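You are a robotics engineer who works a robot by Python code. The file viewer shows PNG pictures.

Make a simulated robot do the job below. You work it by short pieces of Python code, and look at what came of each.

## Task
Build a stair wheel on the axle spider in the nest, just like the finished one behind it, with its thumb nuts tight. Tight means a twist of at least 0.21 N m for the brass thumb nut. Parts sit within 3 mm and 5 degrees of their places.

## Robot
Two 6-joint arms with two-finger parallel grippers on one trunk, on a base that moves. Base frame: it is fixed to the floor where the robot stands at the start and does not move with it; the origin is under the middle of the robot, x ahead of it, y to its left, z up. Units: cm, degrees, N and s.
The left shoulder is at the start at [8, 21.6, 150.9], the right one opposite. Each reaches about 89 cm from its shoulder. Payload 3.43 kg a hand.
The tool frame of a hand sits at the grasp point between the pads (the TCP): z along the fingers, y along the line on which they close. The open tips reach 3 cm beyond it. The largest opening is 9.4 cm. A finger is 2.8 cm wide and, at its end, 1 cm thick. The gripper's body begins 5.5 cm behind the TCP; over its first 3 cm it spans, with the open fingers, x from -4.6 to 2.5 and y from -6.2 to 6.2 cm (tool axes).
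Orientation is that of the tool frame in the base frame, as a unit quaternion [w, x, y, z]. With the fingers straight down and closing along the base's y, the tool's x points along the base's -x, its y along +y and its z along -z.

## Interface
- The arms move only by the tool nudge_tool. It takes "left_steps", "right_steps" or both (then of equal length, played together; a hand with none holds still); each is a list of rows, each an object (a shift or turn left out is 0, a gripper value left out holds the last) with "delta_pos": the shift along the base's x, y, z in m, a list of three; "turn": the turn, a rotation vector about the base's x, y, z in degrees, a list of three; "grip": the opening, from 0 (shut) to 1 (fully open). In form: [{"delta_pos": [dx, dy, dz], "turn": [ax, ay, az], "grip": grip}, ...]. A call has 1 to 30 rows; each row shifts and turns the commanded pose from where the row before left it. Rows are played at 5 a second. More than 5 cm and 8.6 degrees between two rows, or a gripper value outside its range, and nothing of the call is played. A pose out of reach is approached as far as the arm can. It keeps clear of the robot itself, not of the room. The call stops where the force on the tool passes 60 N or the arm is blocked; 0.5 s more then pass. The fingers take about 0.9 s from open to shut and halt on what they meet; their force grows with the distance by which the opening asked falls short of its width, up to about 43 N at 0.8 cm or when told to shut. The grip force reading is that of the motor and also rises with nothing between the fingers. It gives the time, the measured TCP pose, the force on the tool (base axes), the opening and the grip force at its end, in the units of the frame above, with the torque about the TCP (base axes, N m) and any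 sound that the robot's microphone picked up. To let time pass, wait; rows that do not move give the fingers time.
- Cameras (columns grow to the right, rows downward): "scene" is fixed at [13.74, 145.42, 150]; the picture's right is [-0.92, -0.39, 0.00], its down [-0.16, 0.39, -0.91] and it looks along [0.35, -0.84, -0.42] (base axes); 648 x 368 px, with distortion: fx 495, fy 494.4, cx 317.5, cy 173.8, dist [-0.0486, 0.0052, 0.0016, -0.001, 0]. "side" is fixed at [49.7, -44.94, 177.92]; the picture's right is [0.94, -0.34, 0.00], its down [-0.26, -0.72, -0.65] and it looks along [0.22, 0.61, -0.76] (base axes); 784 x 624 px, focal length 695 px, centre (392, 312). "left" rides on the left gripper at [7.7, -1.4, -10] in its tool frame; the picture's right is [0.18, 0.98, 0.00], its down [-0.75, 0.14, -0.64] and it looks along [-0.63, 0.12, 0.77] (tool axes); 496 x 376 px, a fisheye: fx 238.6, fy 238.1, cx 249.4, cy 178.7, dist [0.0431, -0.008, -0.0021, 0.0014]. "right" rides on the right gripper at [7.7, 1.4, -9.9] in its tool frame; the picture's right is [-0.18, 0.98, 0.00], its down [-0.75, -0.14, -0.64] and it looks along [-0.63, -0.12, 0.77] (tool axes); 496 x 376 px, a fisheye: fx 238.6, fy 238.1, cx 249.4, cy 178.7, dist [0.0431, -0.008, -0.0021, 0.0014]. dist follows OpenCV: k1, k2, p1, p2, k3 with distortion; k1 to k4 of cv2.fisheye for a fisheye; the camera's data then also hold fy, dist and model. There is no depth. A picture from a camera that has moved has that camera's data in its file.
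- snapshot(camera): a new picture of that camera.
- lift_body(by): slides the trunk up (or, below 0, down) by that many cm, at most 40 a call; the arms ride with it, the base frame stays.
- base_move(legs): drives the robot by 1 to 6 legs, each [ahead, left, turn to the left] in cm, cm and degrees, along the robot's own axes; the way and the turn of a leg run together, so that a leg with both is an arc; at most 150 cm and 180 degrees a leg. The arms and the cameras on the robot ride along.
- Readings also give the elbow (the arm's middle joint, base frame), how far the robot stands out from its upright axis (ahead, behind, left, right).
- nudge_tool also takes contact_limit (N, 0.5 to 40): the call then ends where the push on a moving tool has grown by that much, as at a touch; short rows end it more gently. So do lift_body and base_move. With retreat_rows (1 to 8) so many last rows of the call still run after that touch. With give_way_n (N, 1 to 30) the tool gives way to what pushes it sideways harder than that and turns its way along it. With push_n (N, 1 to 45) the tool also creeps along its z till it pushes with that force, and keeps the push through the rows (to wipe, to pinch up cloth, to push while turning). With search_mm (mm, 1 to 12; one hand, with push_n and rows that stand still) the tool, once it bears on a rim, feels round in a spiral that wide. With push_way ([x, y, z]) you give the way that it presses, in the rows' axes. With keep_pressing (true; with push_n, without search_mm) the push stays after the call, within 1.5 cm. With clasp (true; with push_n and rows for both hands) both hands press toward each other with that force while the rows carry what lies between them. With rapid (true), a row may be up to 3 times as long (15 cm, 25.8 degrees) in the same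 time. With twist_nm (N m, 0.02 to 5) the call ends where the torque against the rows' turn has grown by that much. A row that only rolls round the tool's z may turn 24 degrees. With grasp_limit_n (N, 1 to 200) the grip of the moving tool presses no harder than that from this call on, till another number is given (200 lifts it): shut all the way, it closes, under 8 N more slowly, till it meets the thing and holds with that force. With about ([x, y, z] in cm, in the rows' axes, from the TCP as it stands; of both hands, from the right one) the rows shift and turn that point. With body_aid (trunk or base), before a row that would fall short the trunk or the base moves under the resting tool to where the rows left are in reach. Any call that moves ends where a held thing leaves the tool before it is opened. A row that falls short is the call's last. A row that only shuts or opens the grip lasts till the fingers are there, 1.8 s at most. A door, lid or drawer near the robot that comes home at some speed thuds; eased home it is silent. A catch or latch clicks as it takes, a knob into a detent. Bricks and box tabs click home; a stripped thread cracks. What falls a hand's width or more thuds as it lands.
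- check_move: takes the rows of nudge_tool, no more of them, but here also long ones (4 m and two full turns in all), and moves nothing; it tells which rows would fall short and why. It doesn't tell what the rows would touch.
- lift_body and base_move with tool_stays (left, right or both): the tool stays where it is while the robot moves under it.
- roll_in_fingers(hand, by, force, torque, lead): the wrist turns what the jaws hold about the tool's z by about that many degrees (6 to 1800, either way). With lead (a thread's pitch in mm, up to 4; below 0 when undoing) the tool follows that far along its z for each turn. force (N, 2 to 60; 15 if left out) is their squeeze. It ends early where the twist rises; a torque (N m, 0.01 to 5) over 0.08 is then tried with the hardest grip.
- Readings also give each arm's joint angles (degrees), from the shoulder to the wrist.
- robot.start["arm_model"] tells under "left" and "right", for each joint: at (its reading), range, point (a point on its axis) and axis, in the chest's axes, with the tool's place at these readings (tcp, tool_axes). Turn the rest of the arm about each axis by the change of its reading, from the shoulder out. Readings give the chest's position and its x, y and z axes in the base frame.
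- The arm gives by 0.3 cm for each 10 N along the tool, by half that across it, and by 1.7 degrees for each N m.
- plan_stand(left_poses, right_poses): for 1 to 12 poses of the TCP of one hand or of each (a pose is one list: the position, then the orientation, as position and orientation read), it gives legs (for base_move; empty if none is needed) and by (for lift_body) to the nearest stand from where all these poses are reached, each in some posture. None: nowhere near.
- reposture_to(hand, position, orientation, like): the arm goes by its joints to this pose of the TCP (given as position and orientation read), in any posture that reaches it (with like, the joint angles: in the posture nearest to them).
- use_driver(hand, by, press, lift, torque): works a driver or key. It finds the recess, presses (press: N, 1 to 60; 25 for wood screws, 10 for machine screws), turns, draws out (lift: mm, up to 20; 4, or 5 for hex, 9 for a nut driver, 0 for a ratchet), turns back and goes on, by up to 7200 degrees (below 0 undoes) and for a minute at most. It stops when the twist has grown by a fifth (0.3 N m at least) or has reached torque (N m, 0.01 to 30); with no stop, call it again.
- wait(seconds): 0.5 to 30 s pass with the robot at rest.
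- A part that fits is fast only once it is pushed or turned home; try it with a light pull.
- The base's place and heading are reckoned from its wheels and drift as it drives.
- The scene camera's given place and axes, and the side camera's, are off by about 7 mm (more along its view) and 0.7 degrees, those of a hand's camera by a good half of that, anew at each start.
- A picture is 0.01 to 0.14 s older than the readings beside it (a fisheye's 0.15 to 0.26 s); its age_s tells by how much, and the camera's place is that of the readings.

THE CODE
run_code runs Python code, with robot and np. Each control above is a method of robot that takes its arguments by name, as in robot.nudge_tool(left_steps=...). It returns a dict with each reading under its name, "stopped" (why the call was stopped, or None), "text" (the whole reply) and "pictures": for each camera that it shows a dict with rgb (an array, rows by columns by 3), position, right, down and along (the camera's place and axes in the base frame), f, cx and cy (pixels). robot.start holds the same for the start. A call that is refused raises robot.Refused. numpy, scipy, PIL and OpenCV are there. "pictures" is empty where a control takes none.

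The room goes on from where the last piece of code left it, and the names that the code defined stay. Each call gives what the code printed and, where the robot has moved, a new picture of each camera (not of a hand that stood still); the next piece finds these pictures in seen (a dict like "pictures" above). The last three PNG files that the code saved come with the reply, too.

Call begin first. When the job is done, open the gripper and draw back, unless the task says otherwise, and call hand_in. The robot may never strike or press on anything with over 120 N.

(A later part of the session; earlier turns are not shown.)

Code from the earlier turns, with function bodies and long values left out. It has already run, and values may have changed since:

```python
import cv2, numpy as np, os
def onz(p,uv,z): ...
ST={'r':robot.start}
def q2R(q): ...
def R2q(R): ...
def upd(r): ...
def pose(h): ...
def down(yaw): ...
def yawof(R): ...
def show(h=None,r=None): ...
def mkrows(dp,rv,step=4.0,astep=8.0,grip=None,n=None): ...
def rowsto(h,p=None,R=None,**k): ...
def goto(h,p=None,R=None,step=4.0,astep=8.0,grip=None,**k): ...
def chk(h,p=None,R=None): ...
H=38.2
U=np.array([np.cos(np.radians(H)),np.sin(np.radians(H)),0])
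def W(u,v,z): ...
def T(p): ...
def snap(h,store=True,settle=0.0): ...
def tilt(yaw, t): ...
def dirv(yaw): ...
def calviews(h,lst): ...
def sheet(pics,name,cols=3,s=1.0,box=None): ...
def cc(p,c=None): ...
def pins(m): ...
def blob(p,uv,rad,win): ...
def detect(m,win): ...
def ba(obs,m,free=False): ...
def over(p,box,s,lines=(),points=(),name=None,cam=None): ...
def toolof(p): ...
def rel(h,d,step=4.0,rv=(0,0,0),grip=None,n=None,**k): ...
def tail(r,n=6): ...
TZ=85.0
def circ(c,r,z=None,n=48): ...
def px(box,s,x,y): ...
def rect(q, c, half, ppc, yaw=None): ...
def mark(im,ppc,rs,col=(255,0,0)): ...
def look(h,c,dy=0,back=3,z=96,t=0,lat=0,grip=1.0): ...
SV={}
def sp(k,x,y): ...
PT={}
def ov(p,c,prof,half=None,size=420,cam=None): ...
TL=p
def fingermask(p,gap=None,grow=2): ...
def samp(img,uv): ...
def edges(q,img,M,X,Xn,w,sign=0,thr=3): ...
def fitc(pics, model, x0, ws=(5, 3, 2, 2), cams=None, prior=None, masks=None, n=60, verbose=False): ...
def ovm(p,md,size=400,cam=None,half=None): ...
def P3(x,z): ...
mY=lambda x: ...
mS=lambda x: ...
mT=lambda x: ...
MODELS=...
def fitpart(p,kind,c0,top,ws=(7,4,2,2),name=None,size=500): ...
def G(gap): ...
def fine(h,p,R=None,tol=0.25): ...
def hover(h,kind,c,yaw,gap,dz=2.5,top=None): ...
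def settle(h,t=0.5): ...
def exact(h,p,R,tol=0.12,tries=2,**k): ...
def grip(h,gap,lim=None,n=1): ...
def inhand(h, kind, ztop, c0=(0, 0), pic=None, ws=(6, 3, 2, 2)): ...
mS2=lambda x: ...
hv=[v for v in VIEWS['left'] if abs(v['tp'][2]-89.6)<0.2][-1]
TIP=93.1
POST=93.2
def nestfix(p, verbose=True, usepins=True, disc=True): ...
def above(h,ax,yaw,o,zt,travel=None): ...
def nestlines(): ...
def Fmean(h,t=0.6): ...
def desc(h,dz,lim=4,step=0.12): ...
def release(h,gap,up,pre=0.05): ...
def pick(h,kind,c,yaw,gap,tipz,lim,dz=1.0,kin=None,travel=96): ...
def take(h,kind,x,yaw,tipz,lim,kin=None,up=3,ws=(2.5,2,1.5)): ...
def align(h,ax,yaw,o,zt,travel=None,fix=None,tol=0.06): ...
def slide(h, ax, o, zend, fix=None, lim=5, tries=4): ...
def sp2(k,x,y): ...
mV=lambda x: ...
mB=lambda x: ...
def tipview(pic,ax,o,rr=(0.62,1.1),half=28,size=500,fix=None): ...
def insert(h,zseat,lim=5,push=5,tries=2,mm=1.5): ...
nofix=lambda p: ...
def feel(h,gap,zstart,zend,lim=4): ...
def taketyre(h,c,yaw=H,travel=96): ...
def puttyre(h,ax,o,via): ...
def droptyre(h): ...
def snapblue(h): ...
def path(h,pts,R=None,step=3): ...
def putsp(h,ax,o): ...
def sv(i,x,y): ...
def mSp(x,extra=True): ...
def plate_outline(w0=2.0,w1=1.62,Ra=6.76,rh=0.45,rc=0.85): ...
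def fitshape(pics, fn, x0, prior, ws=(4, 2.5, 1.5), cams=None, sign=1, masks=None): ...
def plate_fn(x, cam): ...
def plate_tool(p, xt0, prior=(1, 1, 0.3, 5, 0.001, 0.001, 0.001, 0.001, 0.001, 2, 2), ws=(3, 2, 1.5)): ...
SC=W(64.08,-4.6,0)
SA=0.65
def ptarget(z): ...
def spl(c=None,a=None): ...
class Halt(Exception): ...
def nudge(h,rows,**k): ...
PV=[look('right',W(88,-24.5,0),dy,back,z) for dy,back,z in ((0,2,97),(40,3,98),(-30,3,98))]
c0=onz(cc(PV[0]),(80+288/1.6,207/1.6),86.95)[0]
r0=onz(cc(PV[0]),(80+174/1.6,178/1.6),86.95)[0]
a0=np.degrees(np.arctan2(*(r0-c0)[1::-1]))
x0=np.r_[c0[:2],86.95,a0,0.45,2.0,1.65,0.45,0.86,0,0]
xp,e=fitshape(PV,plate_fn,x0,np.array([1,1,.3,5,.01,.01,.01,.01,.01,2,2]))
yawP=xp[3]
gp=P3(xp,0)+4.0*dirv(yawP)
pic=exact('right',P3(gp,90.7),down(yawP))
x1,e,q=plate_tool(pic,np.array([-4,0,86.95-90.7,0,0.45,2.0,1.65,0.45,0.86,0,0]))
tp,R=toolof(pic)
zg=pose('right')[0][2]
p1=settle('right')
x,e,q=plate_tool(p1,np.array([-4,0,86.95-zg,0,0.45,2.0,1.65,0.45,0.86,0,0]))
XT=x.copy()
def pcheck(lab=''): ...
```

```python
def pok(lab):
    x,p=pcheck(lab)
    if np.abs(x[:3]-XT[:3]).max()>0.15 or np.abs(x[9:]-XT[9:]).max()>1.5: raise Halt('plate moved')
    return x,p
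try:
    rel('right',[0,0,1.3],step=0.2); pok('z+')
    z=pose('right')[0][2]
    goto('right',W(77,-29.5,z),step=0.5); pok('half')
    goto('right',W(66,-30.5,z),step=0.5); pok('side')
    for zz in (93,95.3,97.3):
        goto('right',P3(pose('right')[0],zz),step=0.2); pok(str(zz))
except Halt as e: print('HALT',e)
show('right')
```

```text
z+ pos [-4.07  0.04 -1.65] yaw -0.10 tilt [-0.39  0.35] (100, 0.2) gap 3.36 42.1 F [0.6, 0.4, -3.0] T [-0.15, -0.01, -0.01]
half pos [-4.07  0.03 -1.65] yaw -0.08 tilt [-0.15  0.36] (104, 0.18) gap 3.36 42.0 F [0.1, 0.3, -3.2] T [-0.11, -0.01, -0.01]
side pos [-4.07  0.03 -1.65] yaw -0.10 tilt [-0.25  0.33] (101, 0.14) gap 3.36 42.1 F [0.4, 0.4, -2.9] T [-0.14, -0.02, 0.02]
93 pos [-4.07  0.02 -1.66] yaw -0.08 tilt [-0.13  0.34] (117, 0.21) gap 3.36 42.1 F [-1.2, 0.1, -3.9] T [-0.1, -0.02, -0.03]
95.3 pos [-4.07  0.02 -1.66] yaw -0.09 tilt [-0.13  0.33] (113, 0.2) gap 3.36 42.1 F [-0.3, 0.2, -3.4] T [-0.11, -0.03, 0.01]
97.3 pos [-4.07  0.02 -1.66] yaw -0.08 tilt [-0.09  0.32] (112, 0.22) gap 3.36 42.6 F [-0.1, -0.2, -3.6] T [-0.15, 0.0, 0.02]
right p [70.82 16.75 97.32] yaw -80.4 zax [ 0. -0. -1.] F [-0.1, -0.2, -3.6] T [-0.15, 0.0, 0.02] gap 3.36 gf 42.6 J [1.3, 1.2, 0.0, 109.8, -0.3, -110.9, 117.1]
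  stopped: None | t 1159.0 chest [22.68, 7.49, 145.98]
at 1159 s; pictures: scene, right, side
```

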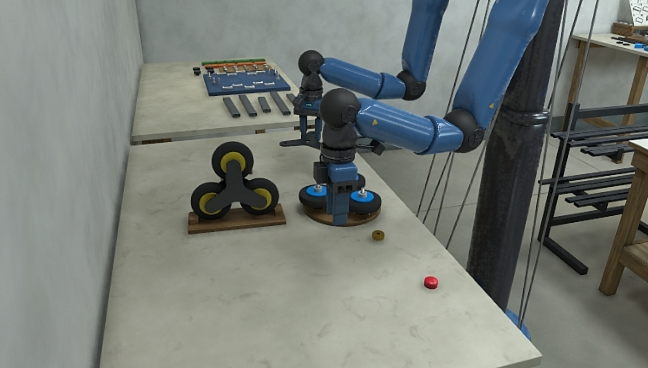

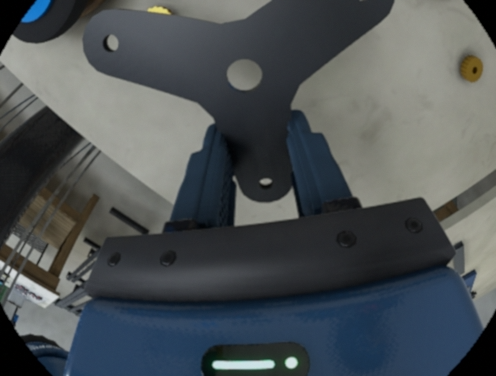

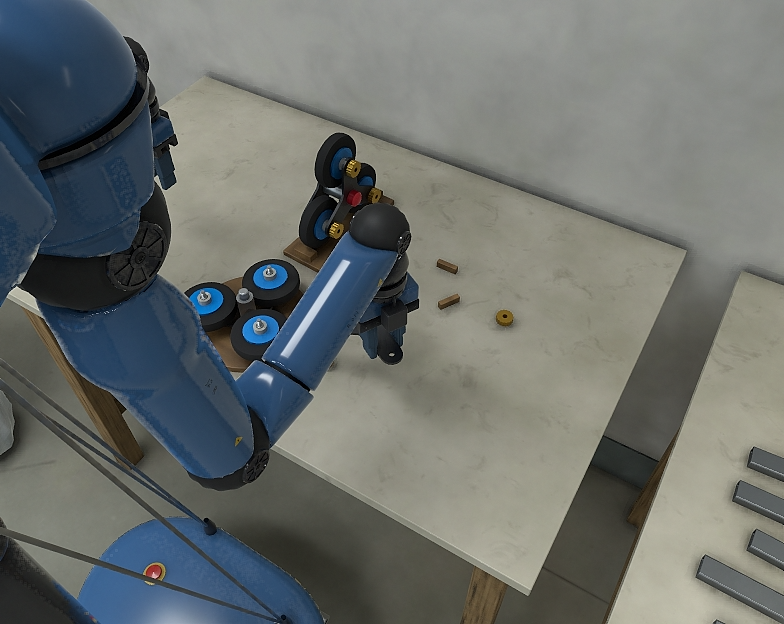

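```python
XT=np.array([-4.07,0.02,-1.66,-0.08,0.45,2.0,1.65,0.45,0.86,-0.1,0.32])
try:
    tg,Rt=ptarget(97.3)
    goto('right',W(T(tg)[0],-22,97.3),Rt,step=0.5)
    goto('right',tg,Rt,step=0.5)
    tg,Rt=ptarget(95.7); pic=exact('right',tg,Rt,step=0.2)
except Halt as e: print('HALT',e)
show('right'); print(T(pose('right')[0]-tg),yawof(pose('right')[1])-yawof(Rt))
L=[(circ(SC,0.8,POST),'red')]+[(circ(a,0.4,TIP),'red') for a in spl()]+[(circ(a,2.87,90.7),'lime') for a in spl()]
over(pic,(60,0,440,230),3.5,L,name='a.png'); over(pic,(60,0,440,230),3.5,name='b.png');
```

```text
right p [53.85 31.97 95.8 ] yaw -80.9 zax [ 0. -0. -1.] F [-0.1, -0.6, -3.3] T [-0.11, -0.03, 0.0] gap 3.36 gf 42.2 J [-34.4, 5.0, 0.0, 102.5, -0.1, -107.7, 153.5]
  stopped: None | t 1171.4 chest [22.65, 7.5, 145.98]
[ 0.01 -0.04  0.1 ] 0.16718855653819276
at 1171 s; pictures: scene, right, side, a.png, b.png
```

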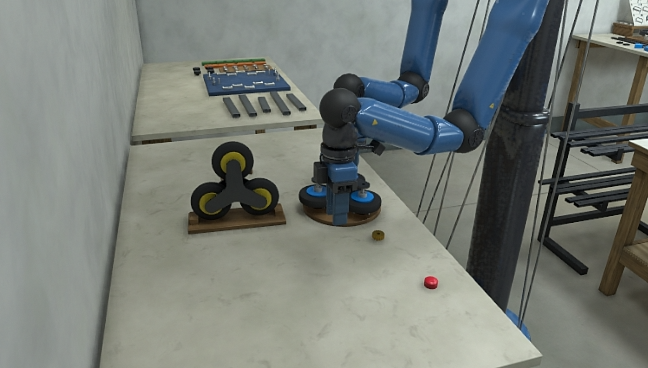

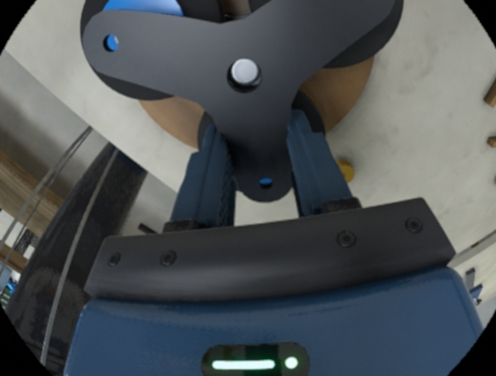

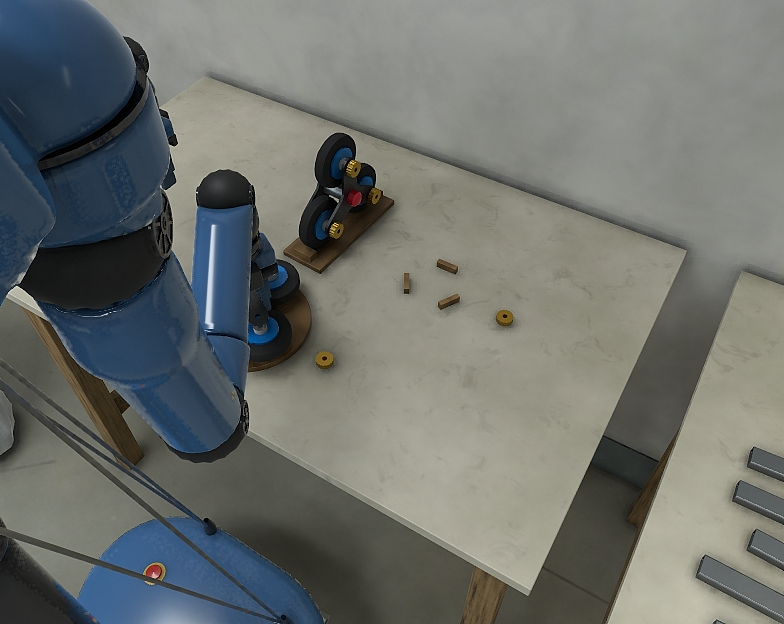

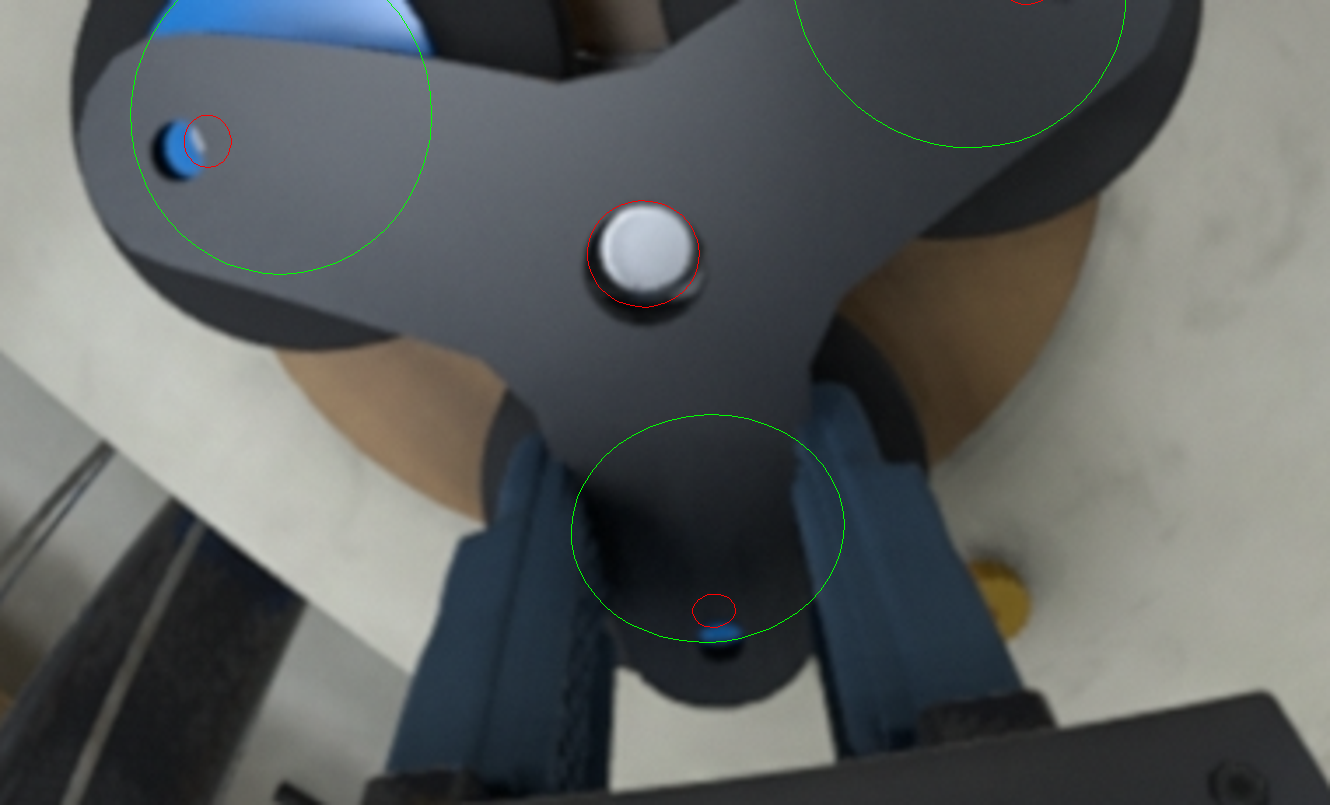

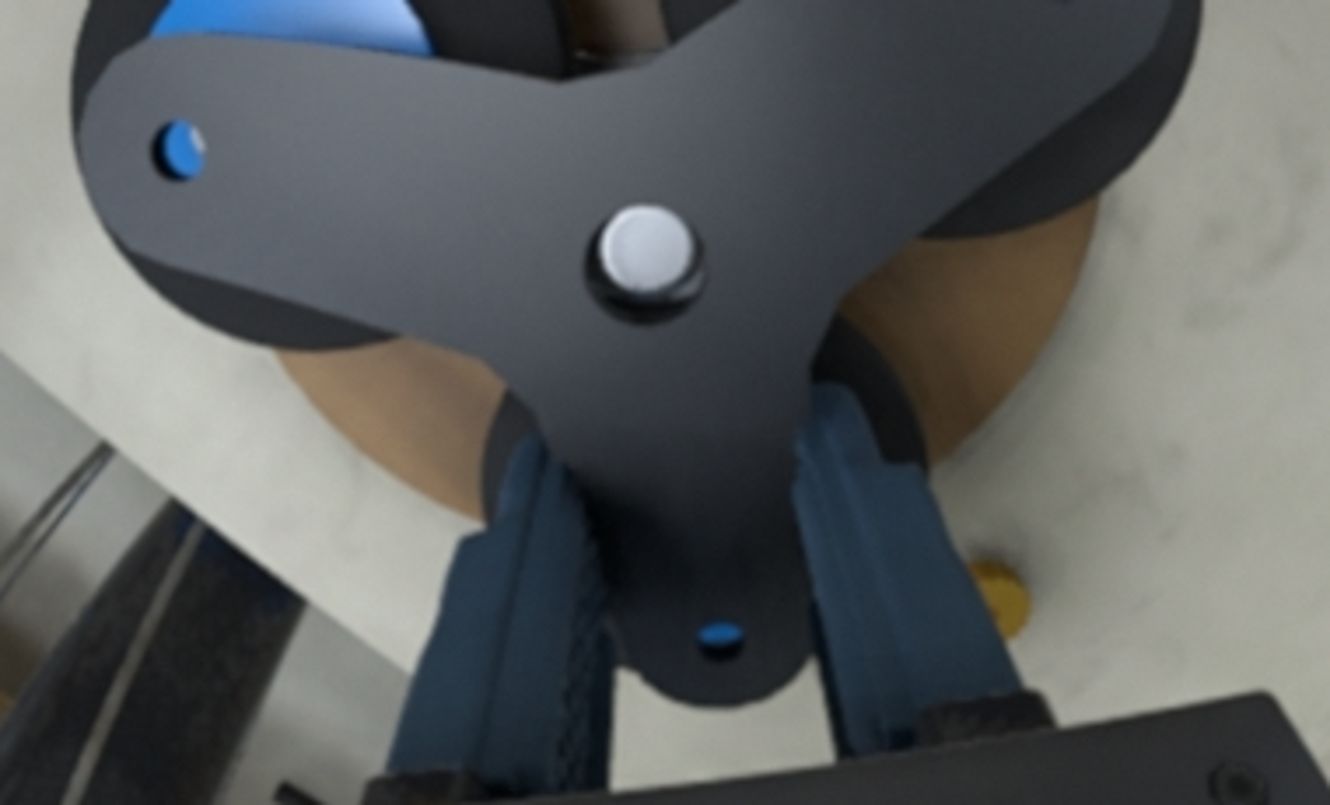

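```python
st=desc('right',1.2,lim=3,step=0.05); pic=settle('right'); show('right')
x,e,q=plate_tool(pic,XT,ws=(2,1.5)); print(x[:4],x[9:],e)
over(pic,(60,0,440,230),3.5,name='b.png');
```

```text
desc -> [62.1  -8.29 94.67] free F(uvz) [ 0.05 -0.42 -2.1 ] T [-0.08  0.09  0.  ]
right p [53.98 31.99 94.65] yaw -80.9 zax [ 0. -0. -1.] F [-1.1, -0.2, -3.2] T [-0.11, -0.04, 0.02] gap 3.36 gf 42.5 J [-34.4, 4.8, 0.0, 100.8, -0.1, -105.8, 153.4]
  stopped: None | t 1177.7 chest [22.66, 7.5, 145.98]
[-4.21 -0.09 -1.36  0.81] [ 4.77 -0.18] (62, 0.52)
at 1178 s; pictures: scene, right, side, b.png
```

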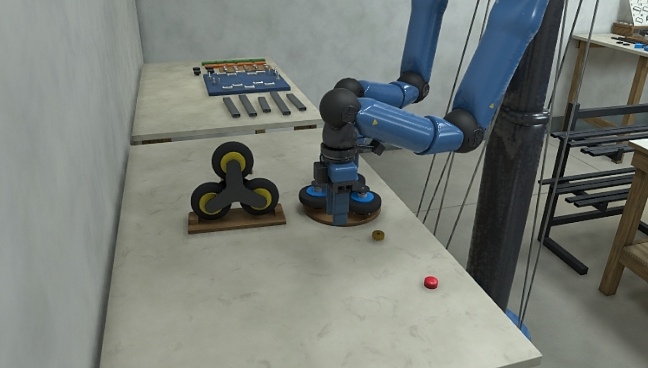

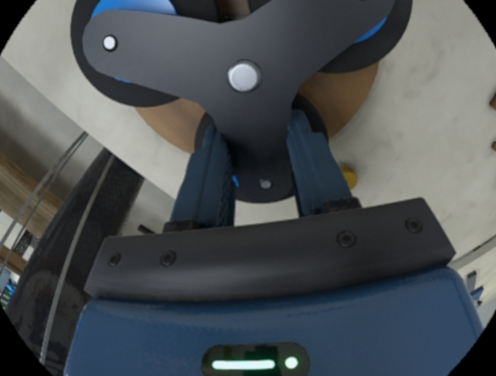

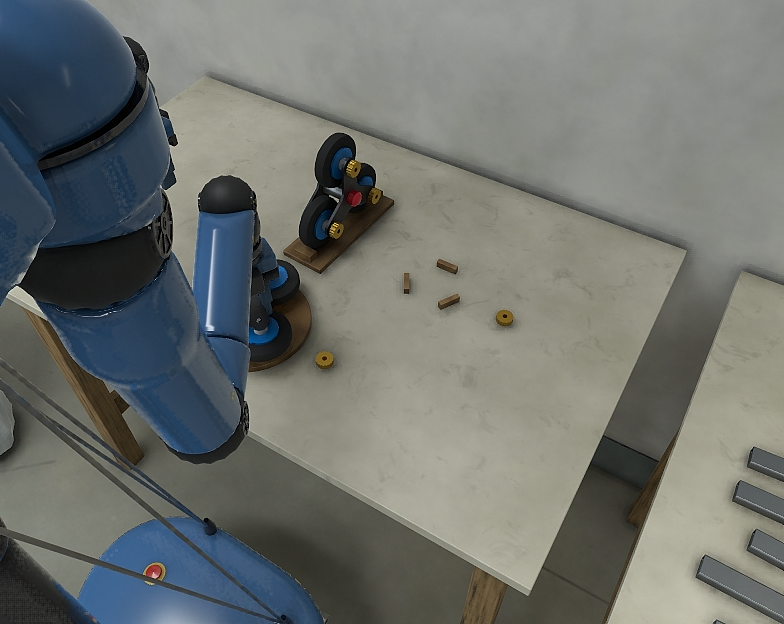

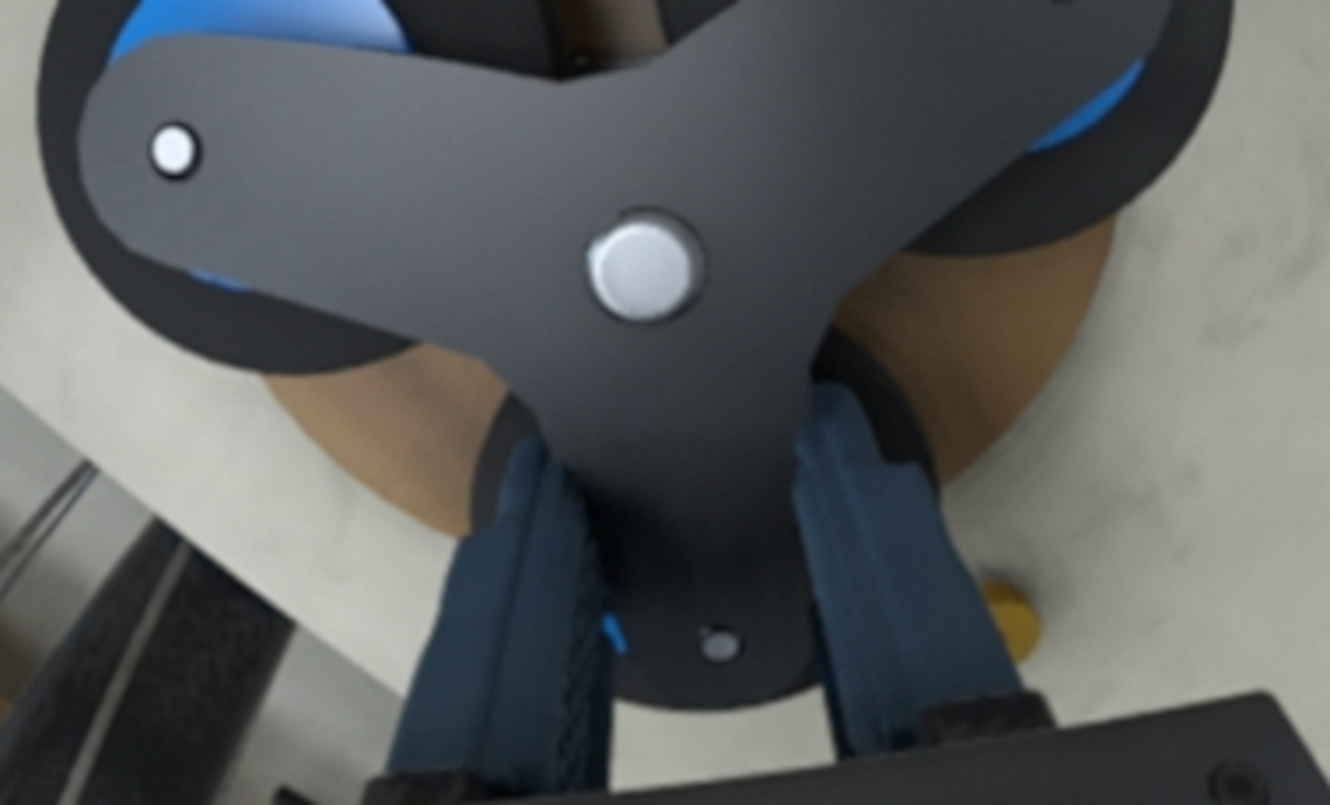

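```python
st=desc('right',1.3,lim=5,step=0.05); pic=settle('right'); show('right'); print('underside',pose('right')[0][2]-2.11)
over(pic,(60,0,440,230),3.5,name='b.png');
```

```text
desc -> [62.04 -8.15 94.07] stopped F(uvz) [ 0.75  0.3  -1.7 ] T [-0.06  0.05  0.  ]
right p [53.89 31.96 94.01] yaw -80.9 zax [-0. -0. -1.] F [-0.1, -0.3, -2.5] T [-0.07, 0.09, 0.0] gap 3.36 gf 42.1 J [-34.4, 4.7, 0.0, 99.8, 0.0, -104.6, 153.4]
  stopped: None | t 1182.7 chest [22.65, 7.49, 145.98]
underside 91.90481077349986
at 1183 s; pictures: scene, right, side, b.png
```

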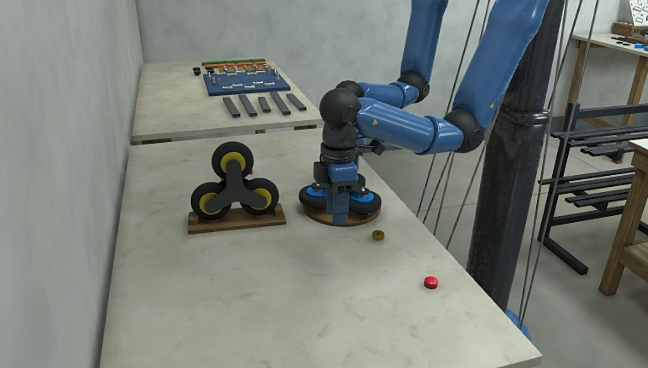

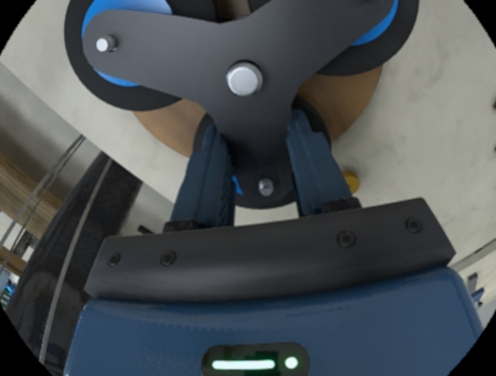

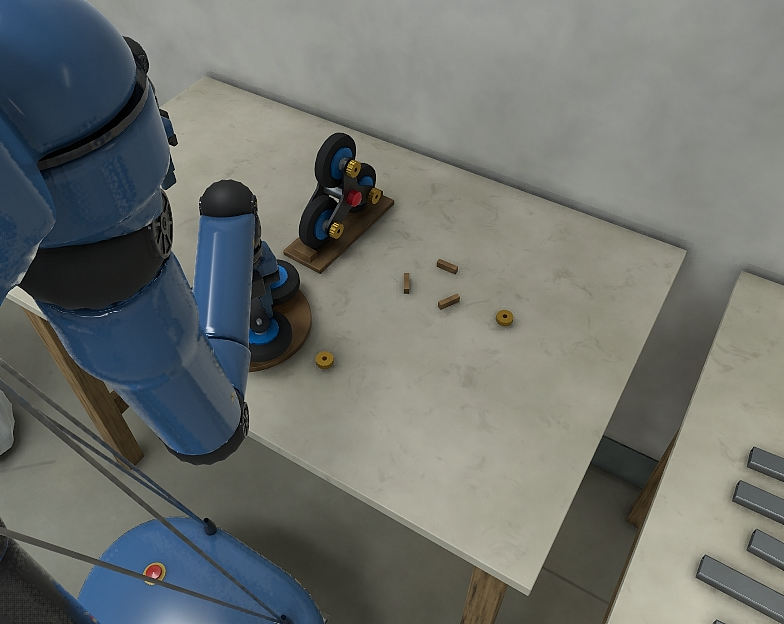

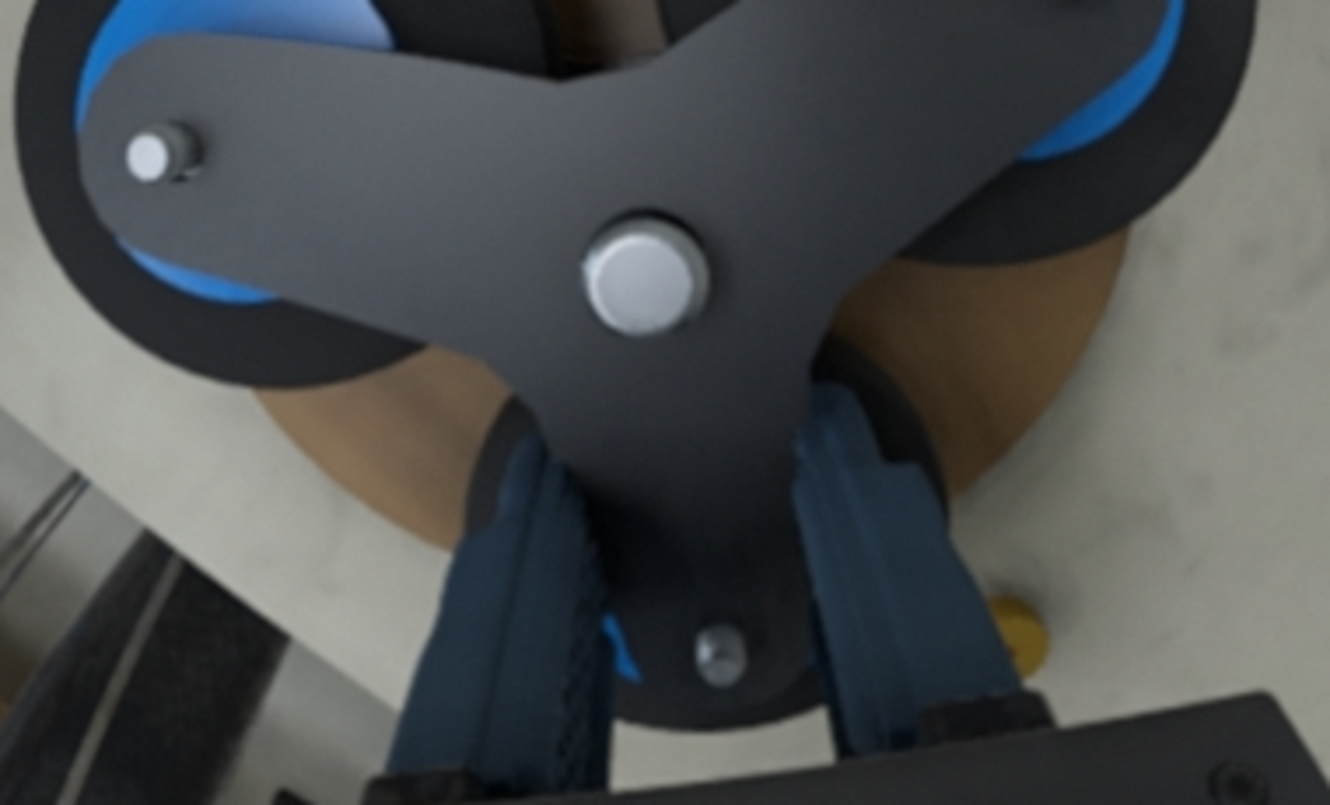

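```python
grip('right',5.0,n=3); pic=settle('right')
im1=over(pic,(60,0,440,230),2)
r=rel('right',[0,0,3.2],step=0.3,contact_limit=3); print(r['stopped'])
grip('right',0.6,n=1)
yw=H+SA-120
for k,yaw in ((2,yw),(0,yw+120),(1,yw+60)):
    a=SC+4.0*dirv(H+SA+120*k)
    goto('right',P3(a,97.2),down(yaw)); exact('right',P3(a,95.9),down(yaw),step=0.5)
    st=desc('right',1.1,lim=6,step=0.05); settle('right'); print('arm',k,'top',round(pose('right')[0][2]-3,2)); rel('right',[0,0,2],step=0.5)
goto('right',P3(SC-1.5*U,99),down(H),grip=1.0); pic=settle('right')
im2=over(pic,(100,0,420,230),2.4)
sheet([im1,im2],'a.png',2)
```

```text
None
  desc -> [62.1  -8.02 95.26] stopped F(uvz) [ 0.02 -0.14  1.  ] T [-0.01  0.07  0.01]
arm 2 top 92.31
  desc -> [68.   -4.52 95.31] stopped F(uvz) [0.57 0.57 0.9 ] T [0.01 0.03 0.  ]
arm 0 top 92.25
  desc -> [62.14 -1.16 95.33] stopped F(uvz) [-0.77  0.48  1.  ] T [-0.02  0.04  0.  ]
arm 1 top 92.31
at 1220 s; pictures: scene, right, side, a.png
```

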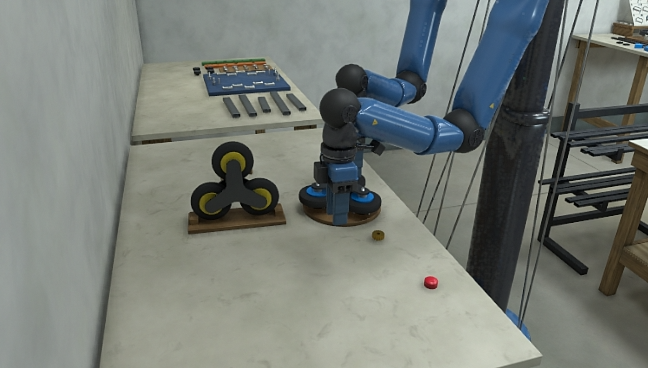

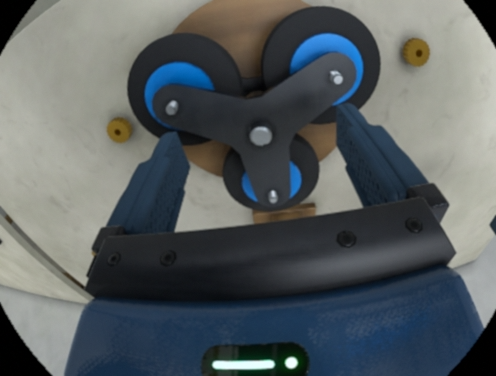

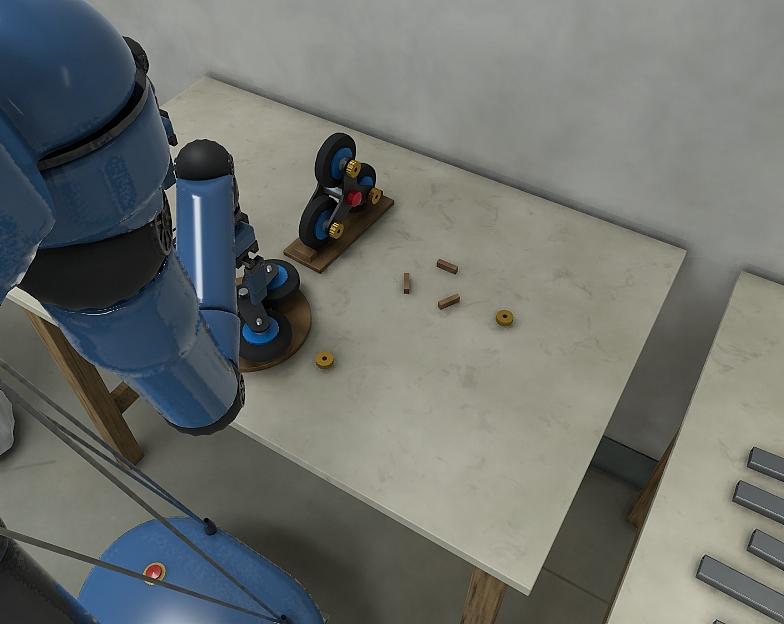

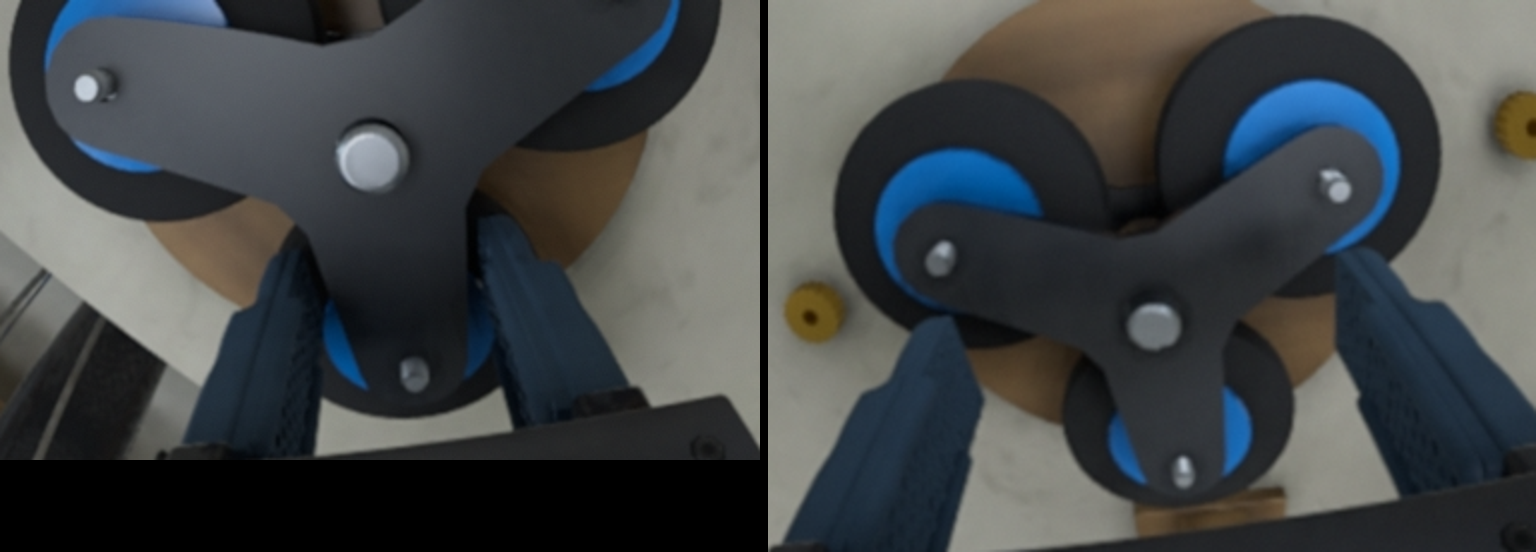

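```python
mN=lambda x:[(P3(x,x[2]),x[3],'far',1),(P3(x,x[2]),x[4],'all',1),(P3(x,x[5]),x[3],'near',1)]
pics=[SV[k] for k in 'abcd']+[TL,hv]; x,e=fitc(pics,mN,[*PT['nutL'][:2],86.3,1.45,0.37,85.4],ws=(3,2,1.5)); print(T(P3(x,0)),x[2:],e); PT['nutL']=x[:3]
ims=[ovm(p,mN(x)) for p in (pics[2],TL,hv)]
NT=x[2]-TZ
MODELS['nut']=dict(h=NT,m=lambda c,t,r=x[3],rh=x[4],hh=x[2]-x[5]:[(P3(c,t),r,'far',1),(P3(c,t),rh,'all',1),(P3(c,t-hh),r,'near',1)])
MODELS['nuth']=dict(h=NT,m=lambda c,t,r=x[3],rh=x[4],hh=x[2]-x[5]:[(P3(c,t),r,'far',0),(P3(c,t),rh,'all',1),(P3(c,t-hh),r,'near',0)])
goto('right',W(63,-22,98),down(H),grip=G(4.6))
x,im=pick('right','nut',PT['nutM'],H,4.6,0.3,18,travel=97); ims.append(im)
sheet(ims,'a.png',2)
```

```text
[60.47 12.6   0.  ] [86.31  1.43  0.38 85.27] (546, 0.24)
part [ 63.88 -20.62  86.31] (113, 0.5) tool [ 63.76 -20.78  90.3 ] off(tool) [-0.14  0.15  3.99]
at 1224 s; pictures: scene, right, side, a.png
```

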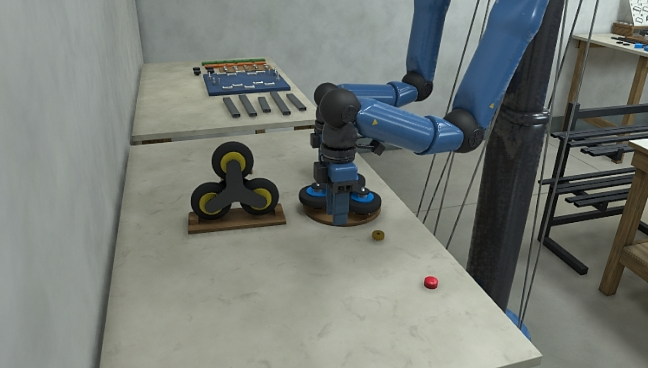

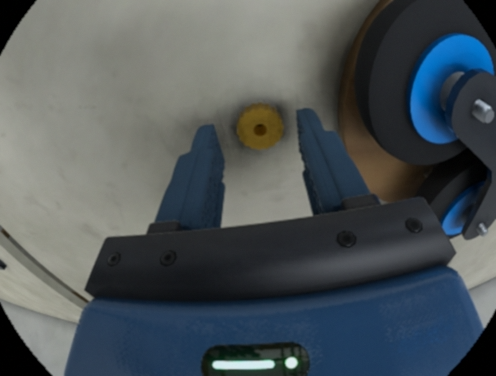

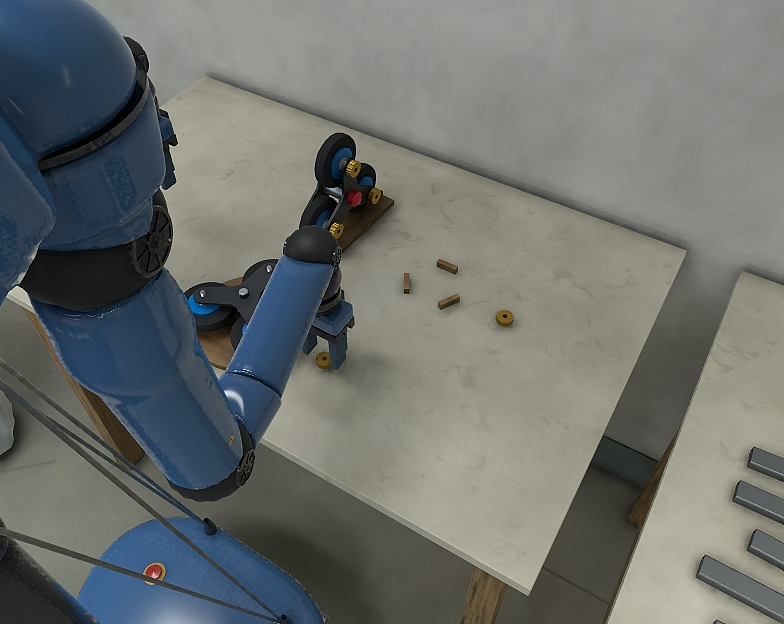

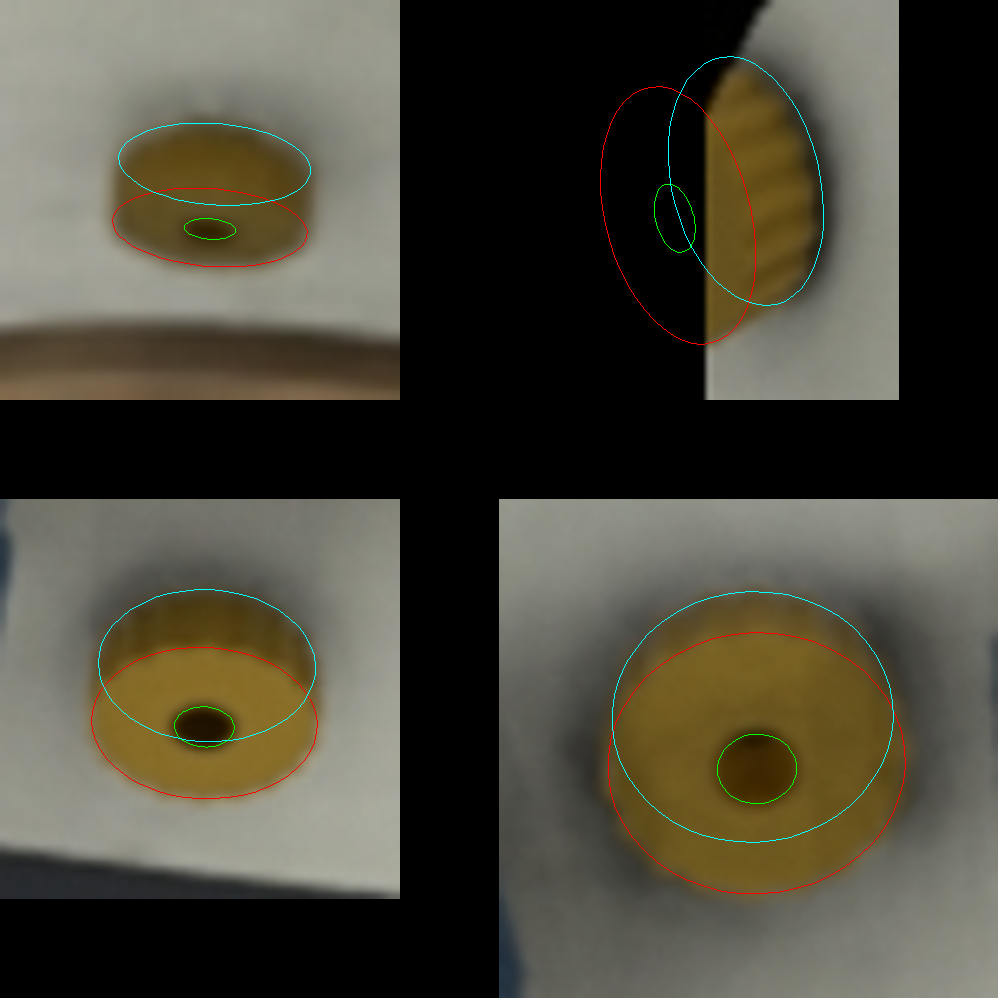

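```python
o,im1=take('right','nut',x,H,0.3,25,'nuth',up=2)
rel('right',[0,0,7.8],step=0.6)
ST2=spl()[2]
print(chk('right',P3(ST2,98),down(H+150))[:200])
goto('right',P3(ST2,98),down(H),step=1)
goto('right',P3(ST2,98),down(H+75)); goto('right',P3(ST2,98),down(H+150))
pic,tgt=above('right',ST2,H+150,o,TIP+3.3+0.35); show('right')
o2,im2=inhand('right','nuth',o[2],c0=o[:2],pic=pic,ws=(2,1.5))
L=[(circ(SC,0.8,POST),'red')]+[(circ(a,0.4,TIP),'red') for a in spl()]+[(circ(a,2.87,90.7),'lime') for a in spl()]
im3=over(pic,(100,20,420,230),3,L)
sheet([im1,im2],'a.png',2); sheet([im3],'b.png')
```

```text
in hand [-0.08  0.    2.09] (100, 0.41) gap 2.88 gf 23.2
every row is in reach
right p [54.28 29.37 96.82] yaw -171.4 zax [ 0. -0. -1.] F [0.4, -0.2, -1.2] T [-0.03, 0.01, 0.02] gap 2.88 gf 22.9 J [-32.6, 1.7, 0.0, 108.4, -0.2, -110.0, -117.9]
  stopped: None | t 1244.1 chest [22.69, 7.48, 146.03]
in hand [-0.05 -0.02  2.09] (98, 0.54) gap 2.88 gf 22.9
at 1244 s; pictures: scene, right, side, a.png, b.png
```

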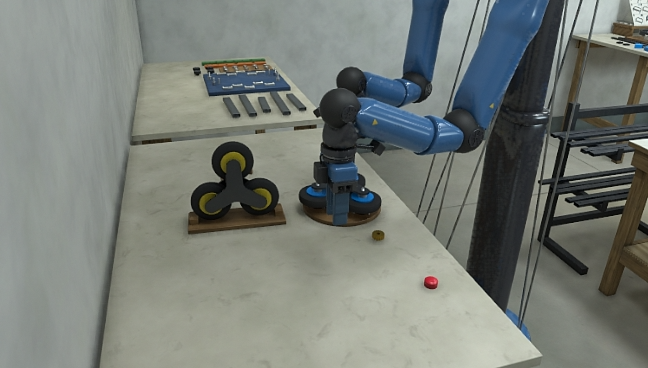

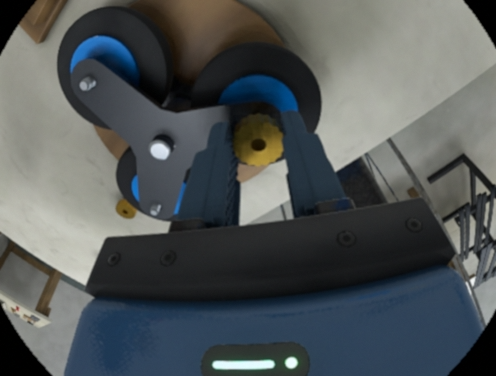

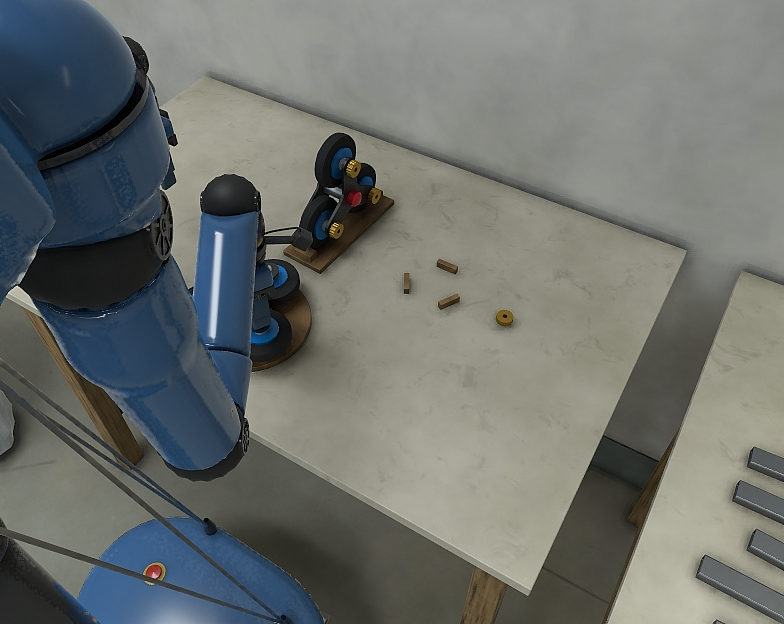

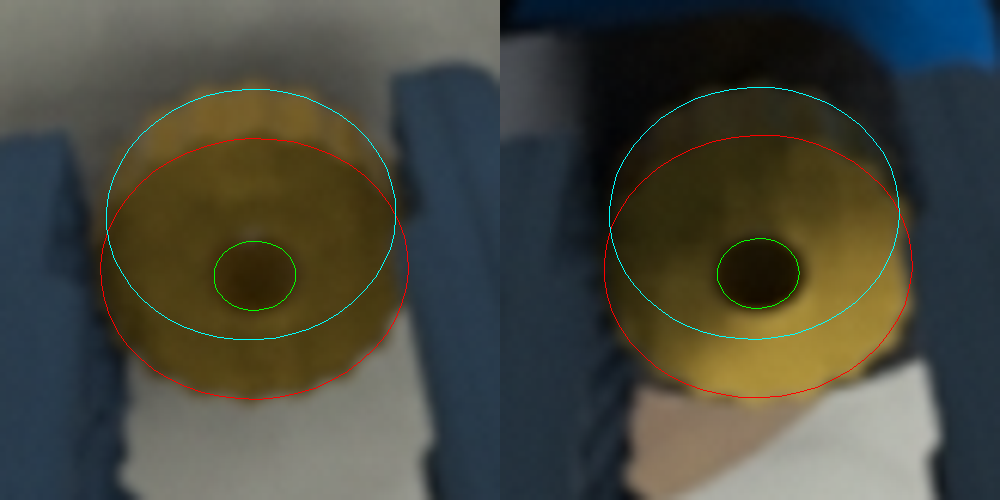

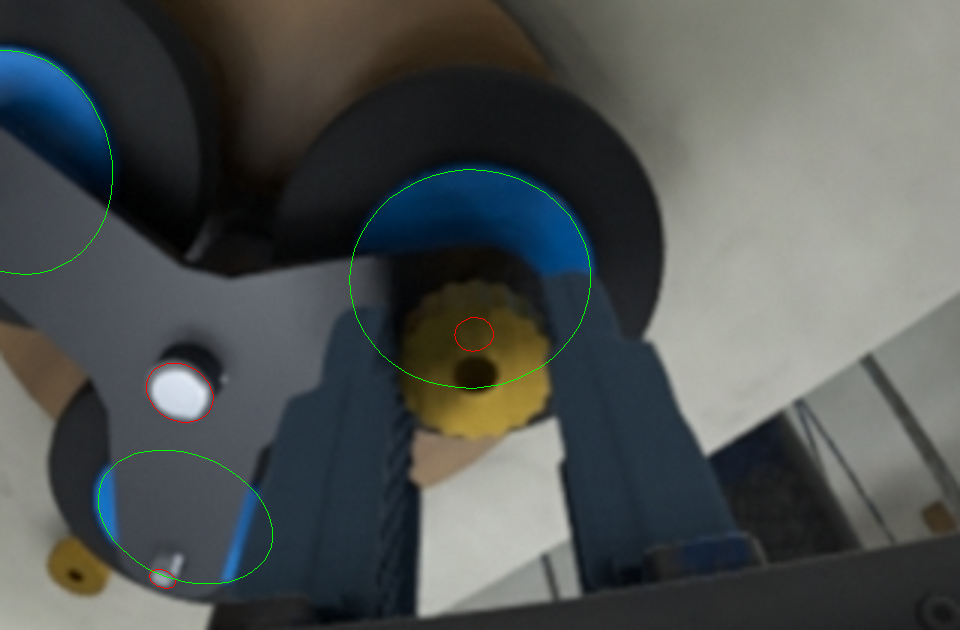

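```python
st=desc('right',1.0,lim=3,step=0.04); settle('right'); zc=pose('right')[0][2]; print('nut bottom',zc-3.40)
def spin(h,deg,o,push=4,tw=0.15,per=8.0):
    n=int(np.ceil(abs(deg)/per)); tp,R=pose(h); ab=R@np.array([o[0],o[1],0]); ab[2]=0
    k=dict(twist_nm=tw,about=[float(v) for v in ab])
    if push: k['push_n']=push
    r=nudge(h,[{'turn':[0,0,-deg/n]}]*n,**k); F,Tq=Fmean(h); p=settle(h); tp,R=pose(h)
    print('  spin',deg,'->',T(tp),'yaw %.0f'%(yawof(R)-H),'F',T(F),'T',Tq,'j6',ST['r'][h+'_joint angles'][6],r['stopped']); return r,p
for i in range(3):
    r,pic=spin('right',90,o)
    if r['stopped']: break
o2,im2=inhand('right','nuth',o[2],c0=o[:2],pic=pic,ws=(2,1.5))
sheet([im2,over(pic,(160,40,360,210),3,L)],'a.png',2)
```

```text
desc -> [ 60.58 -10.58  96.29] stopped F(uvz) [-0.14 -0.66 -0.7 ] T [0.01 0.   0.  ]
nut bottom 92.8650468632114
  spin 90 -> [ 60.77 -10.51  96.11] yaw 60 F [2.61 1.38 2.3 ] T [-0.05  0.09  0.04] j6 -27.6 None
  spin 90 -> [ 60.75 -10.55  96.08] yaw -30 F [ 4.62 -1.73  3.1 ] T [ 0.02 -0.17  0.05] j6 62.5 None
  spin 90 -> [ 60.72 -10.63  96.05] yaw -120 F [ 0.94 -2.52  3.7 ] T [ 0.   -0.01 -0.01] j6 152.2 None
in hand [-0.11  0.02  2.09] (92, 0.48) gap 2.81 gf 22.3
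at 1261 s; pictures: scene, right, side, a.png
```

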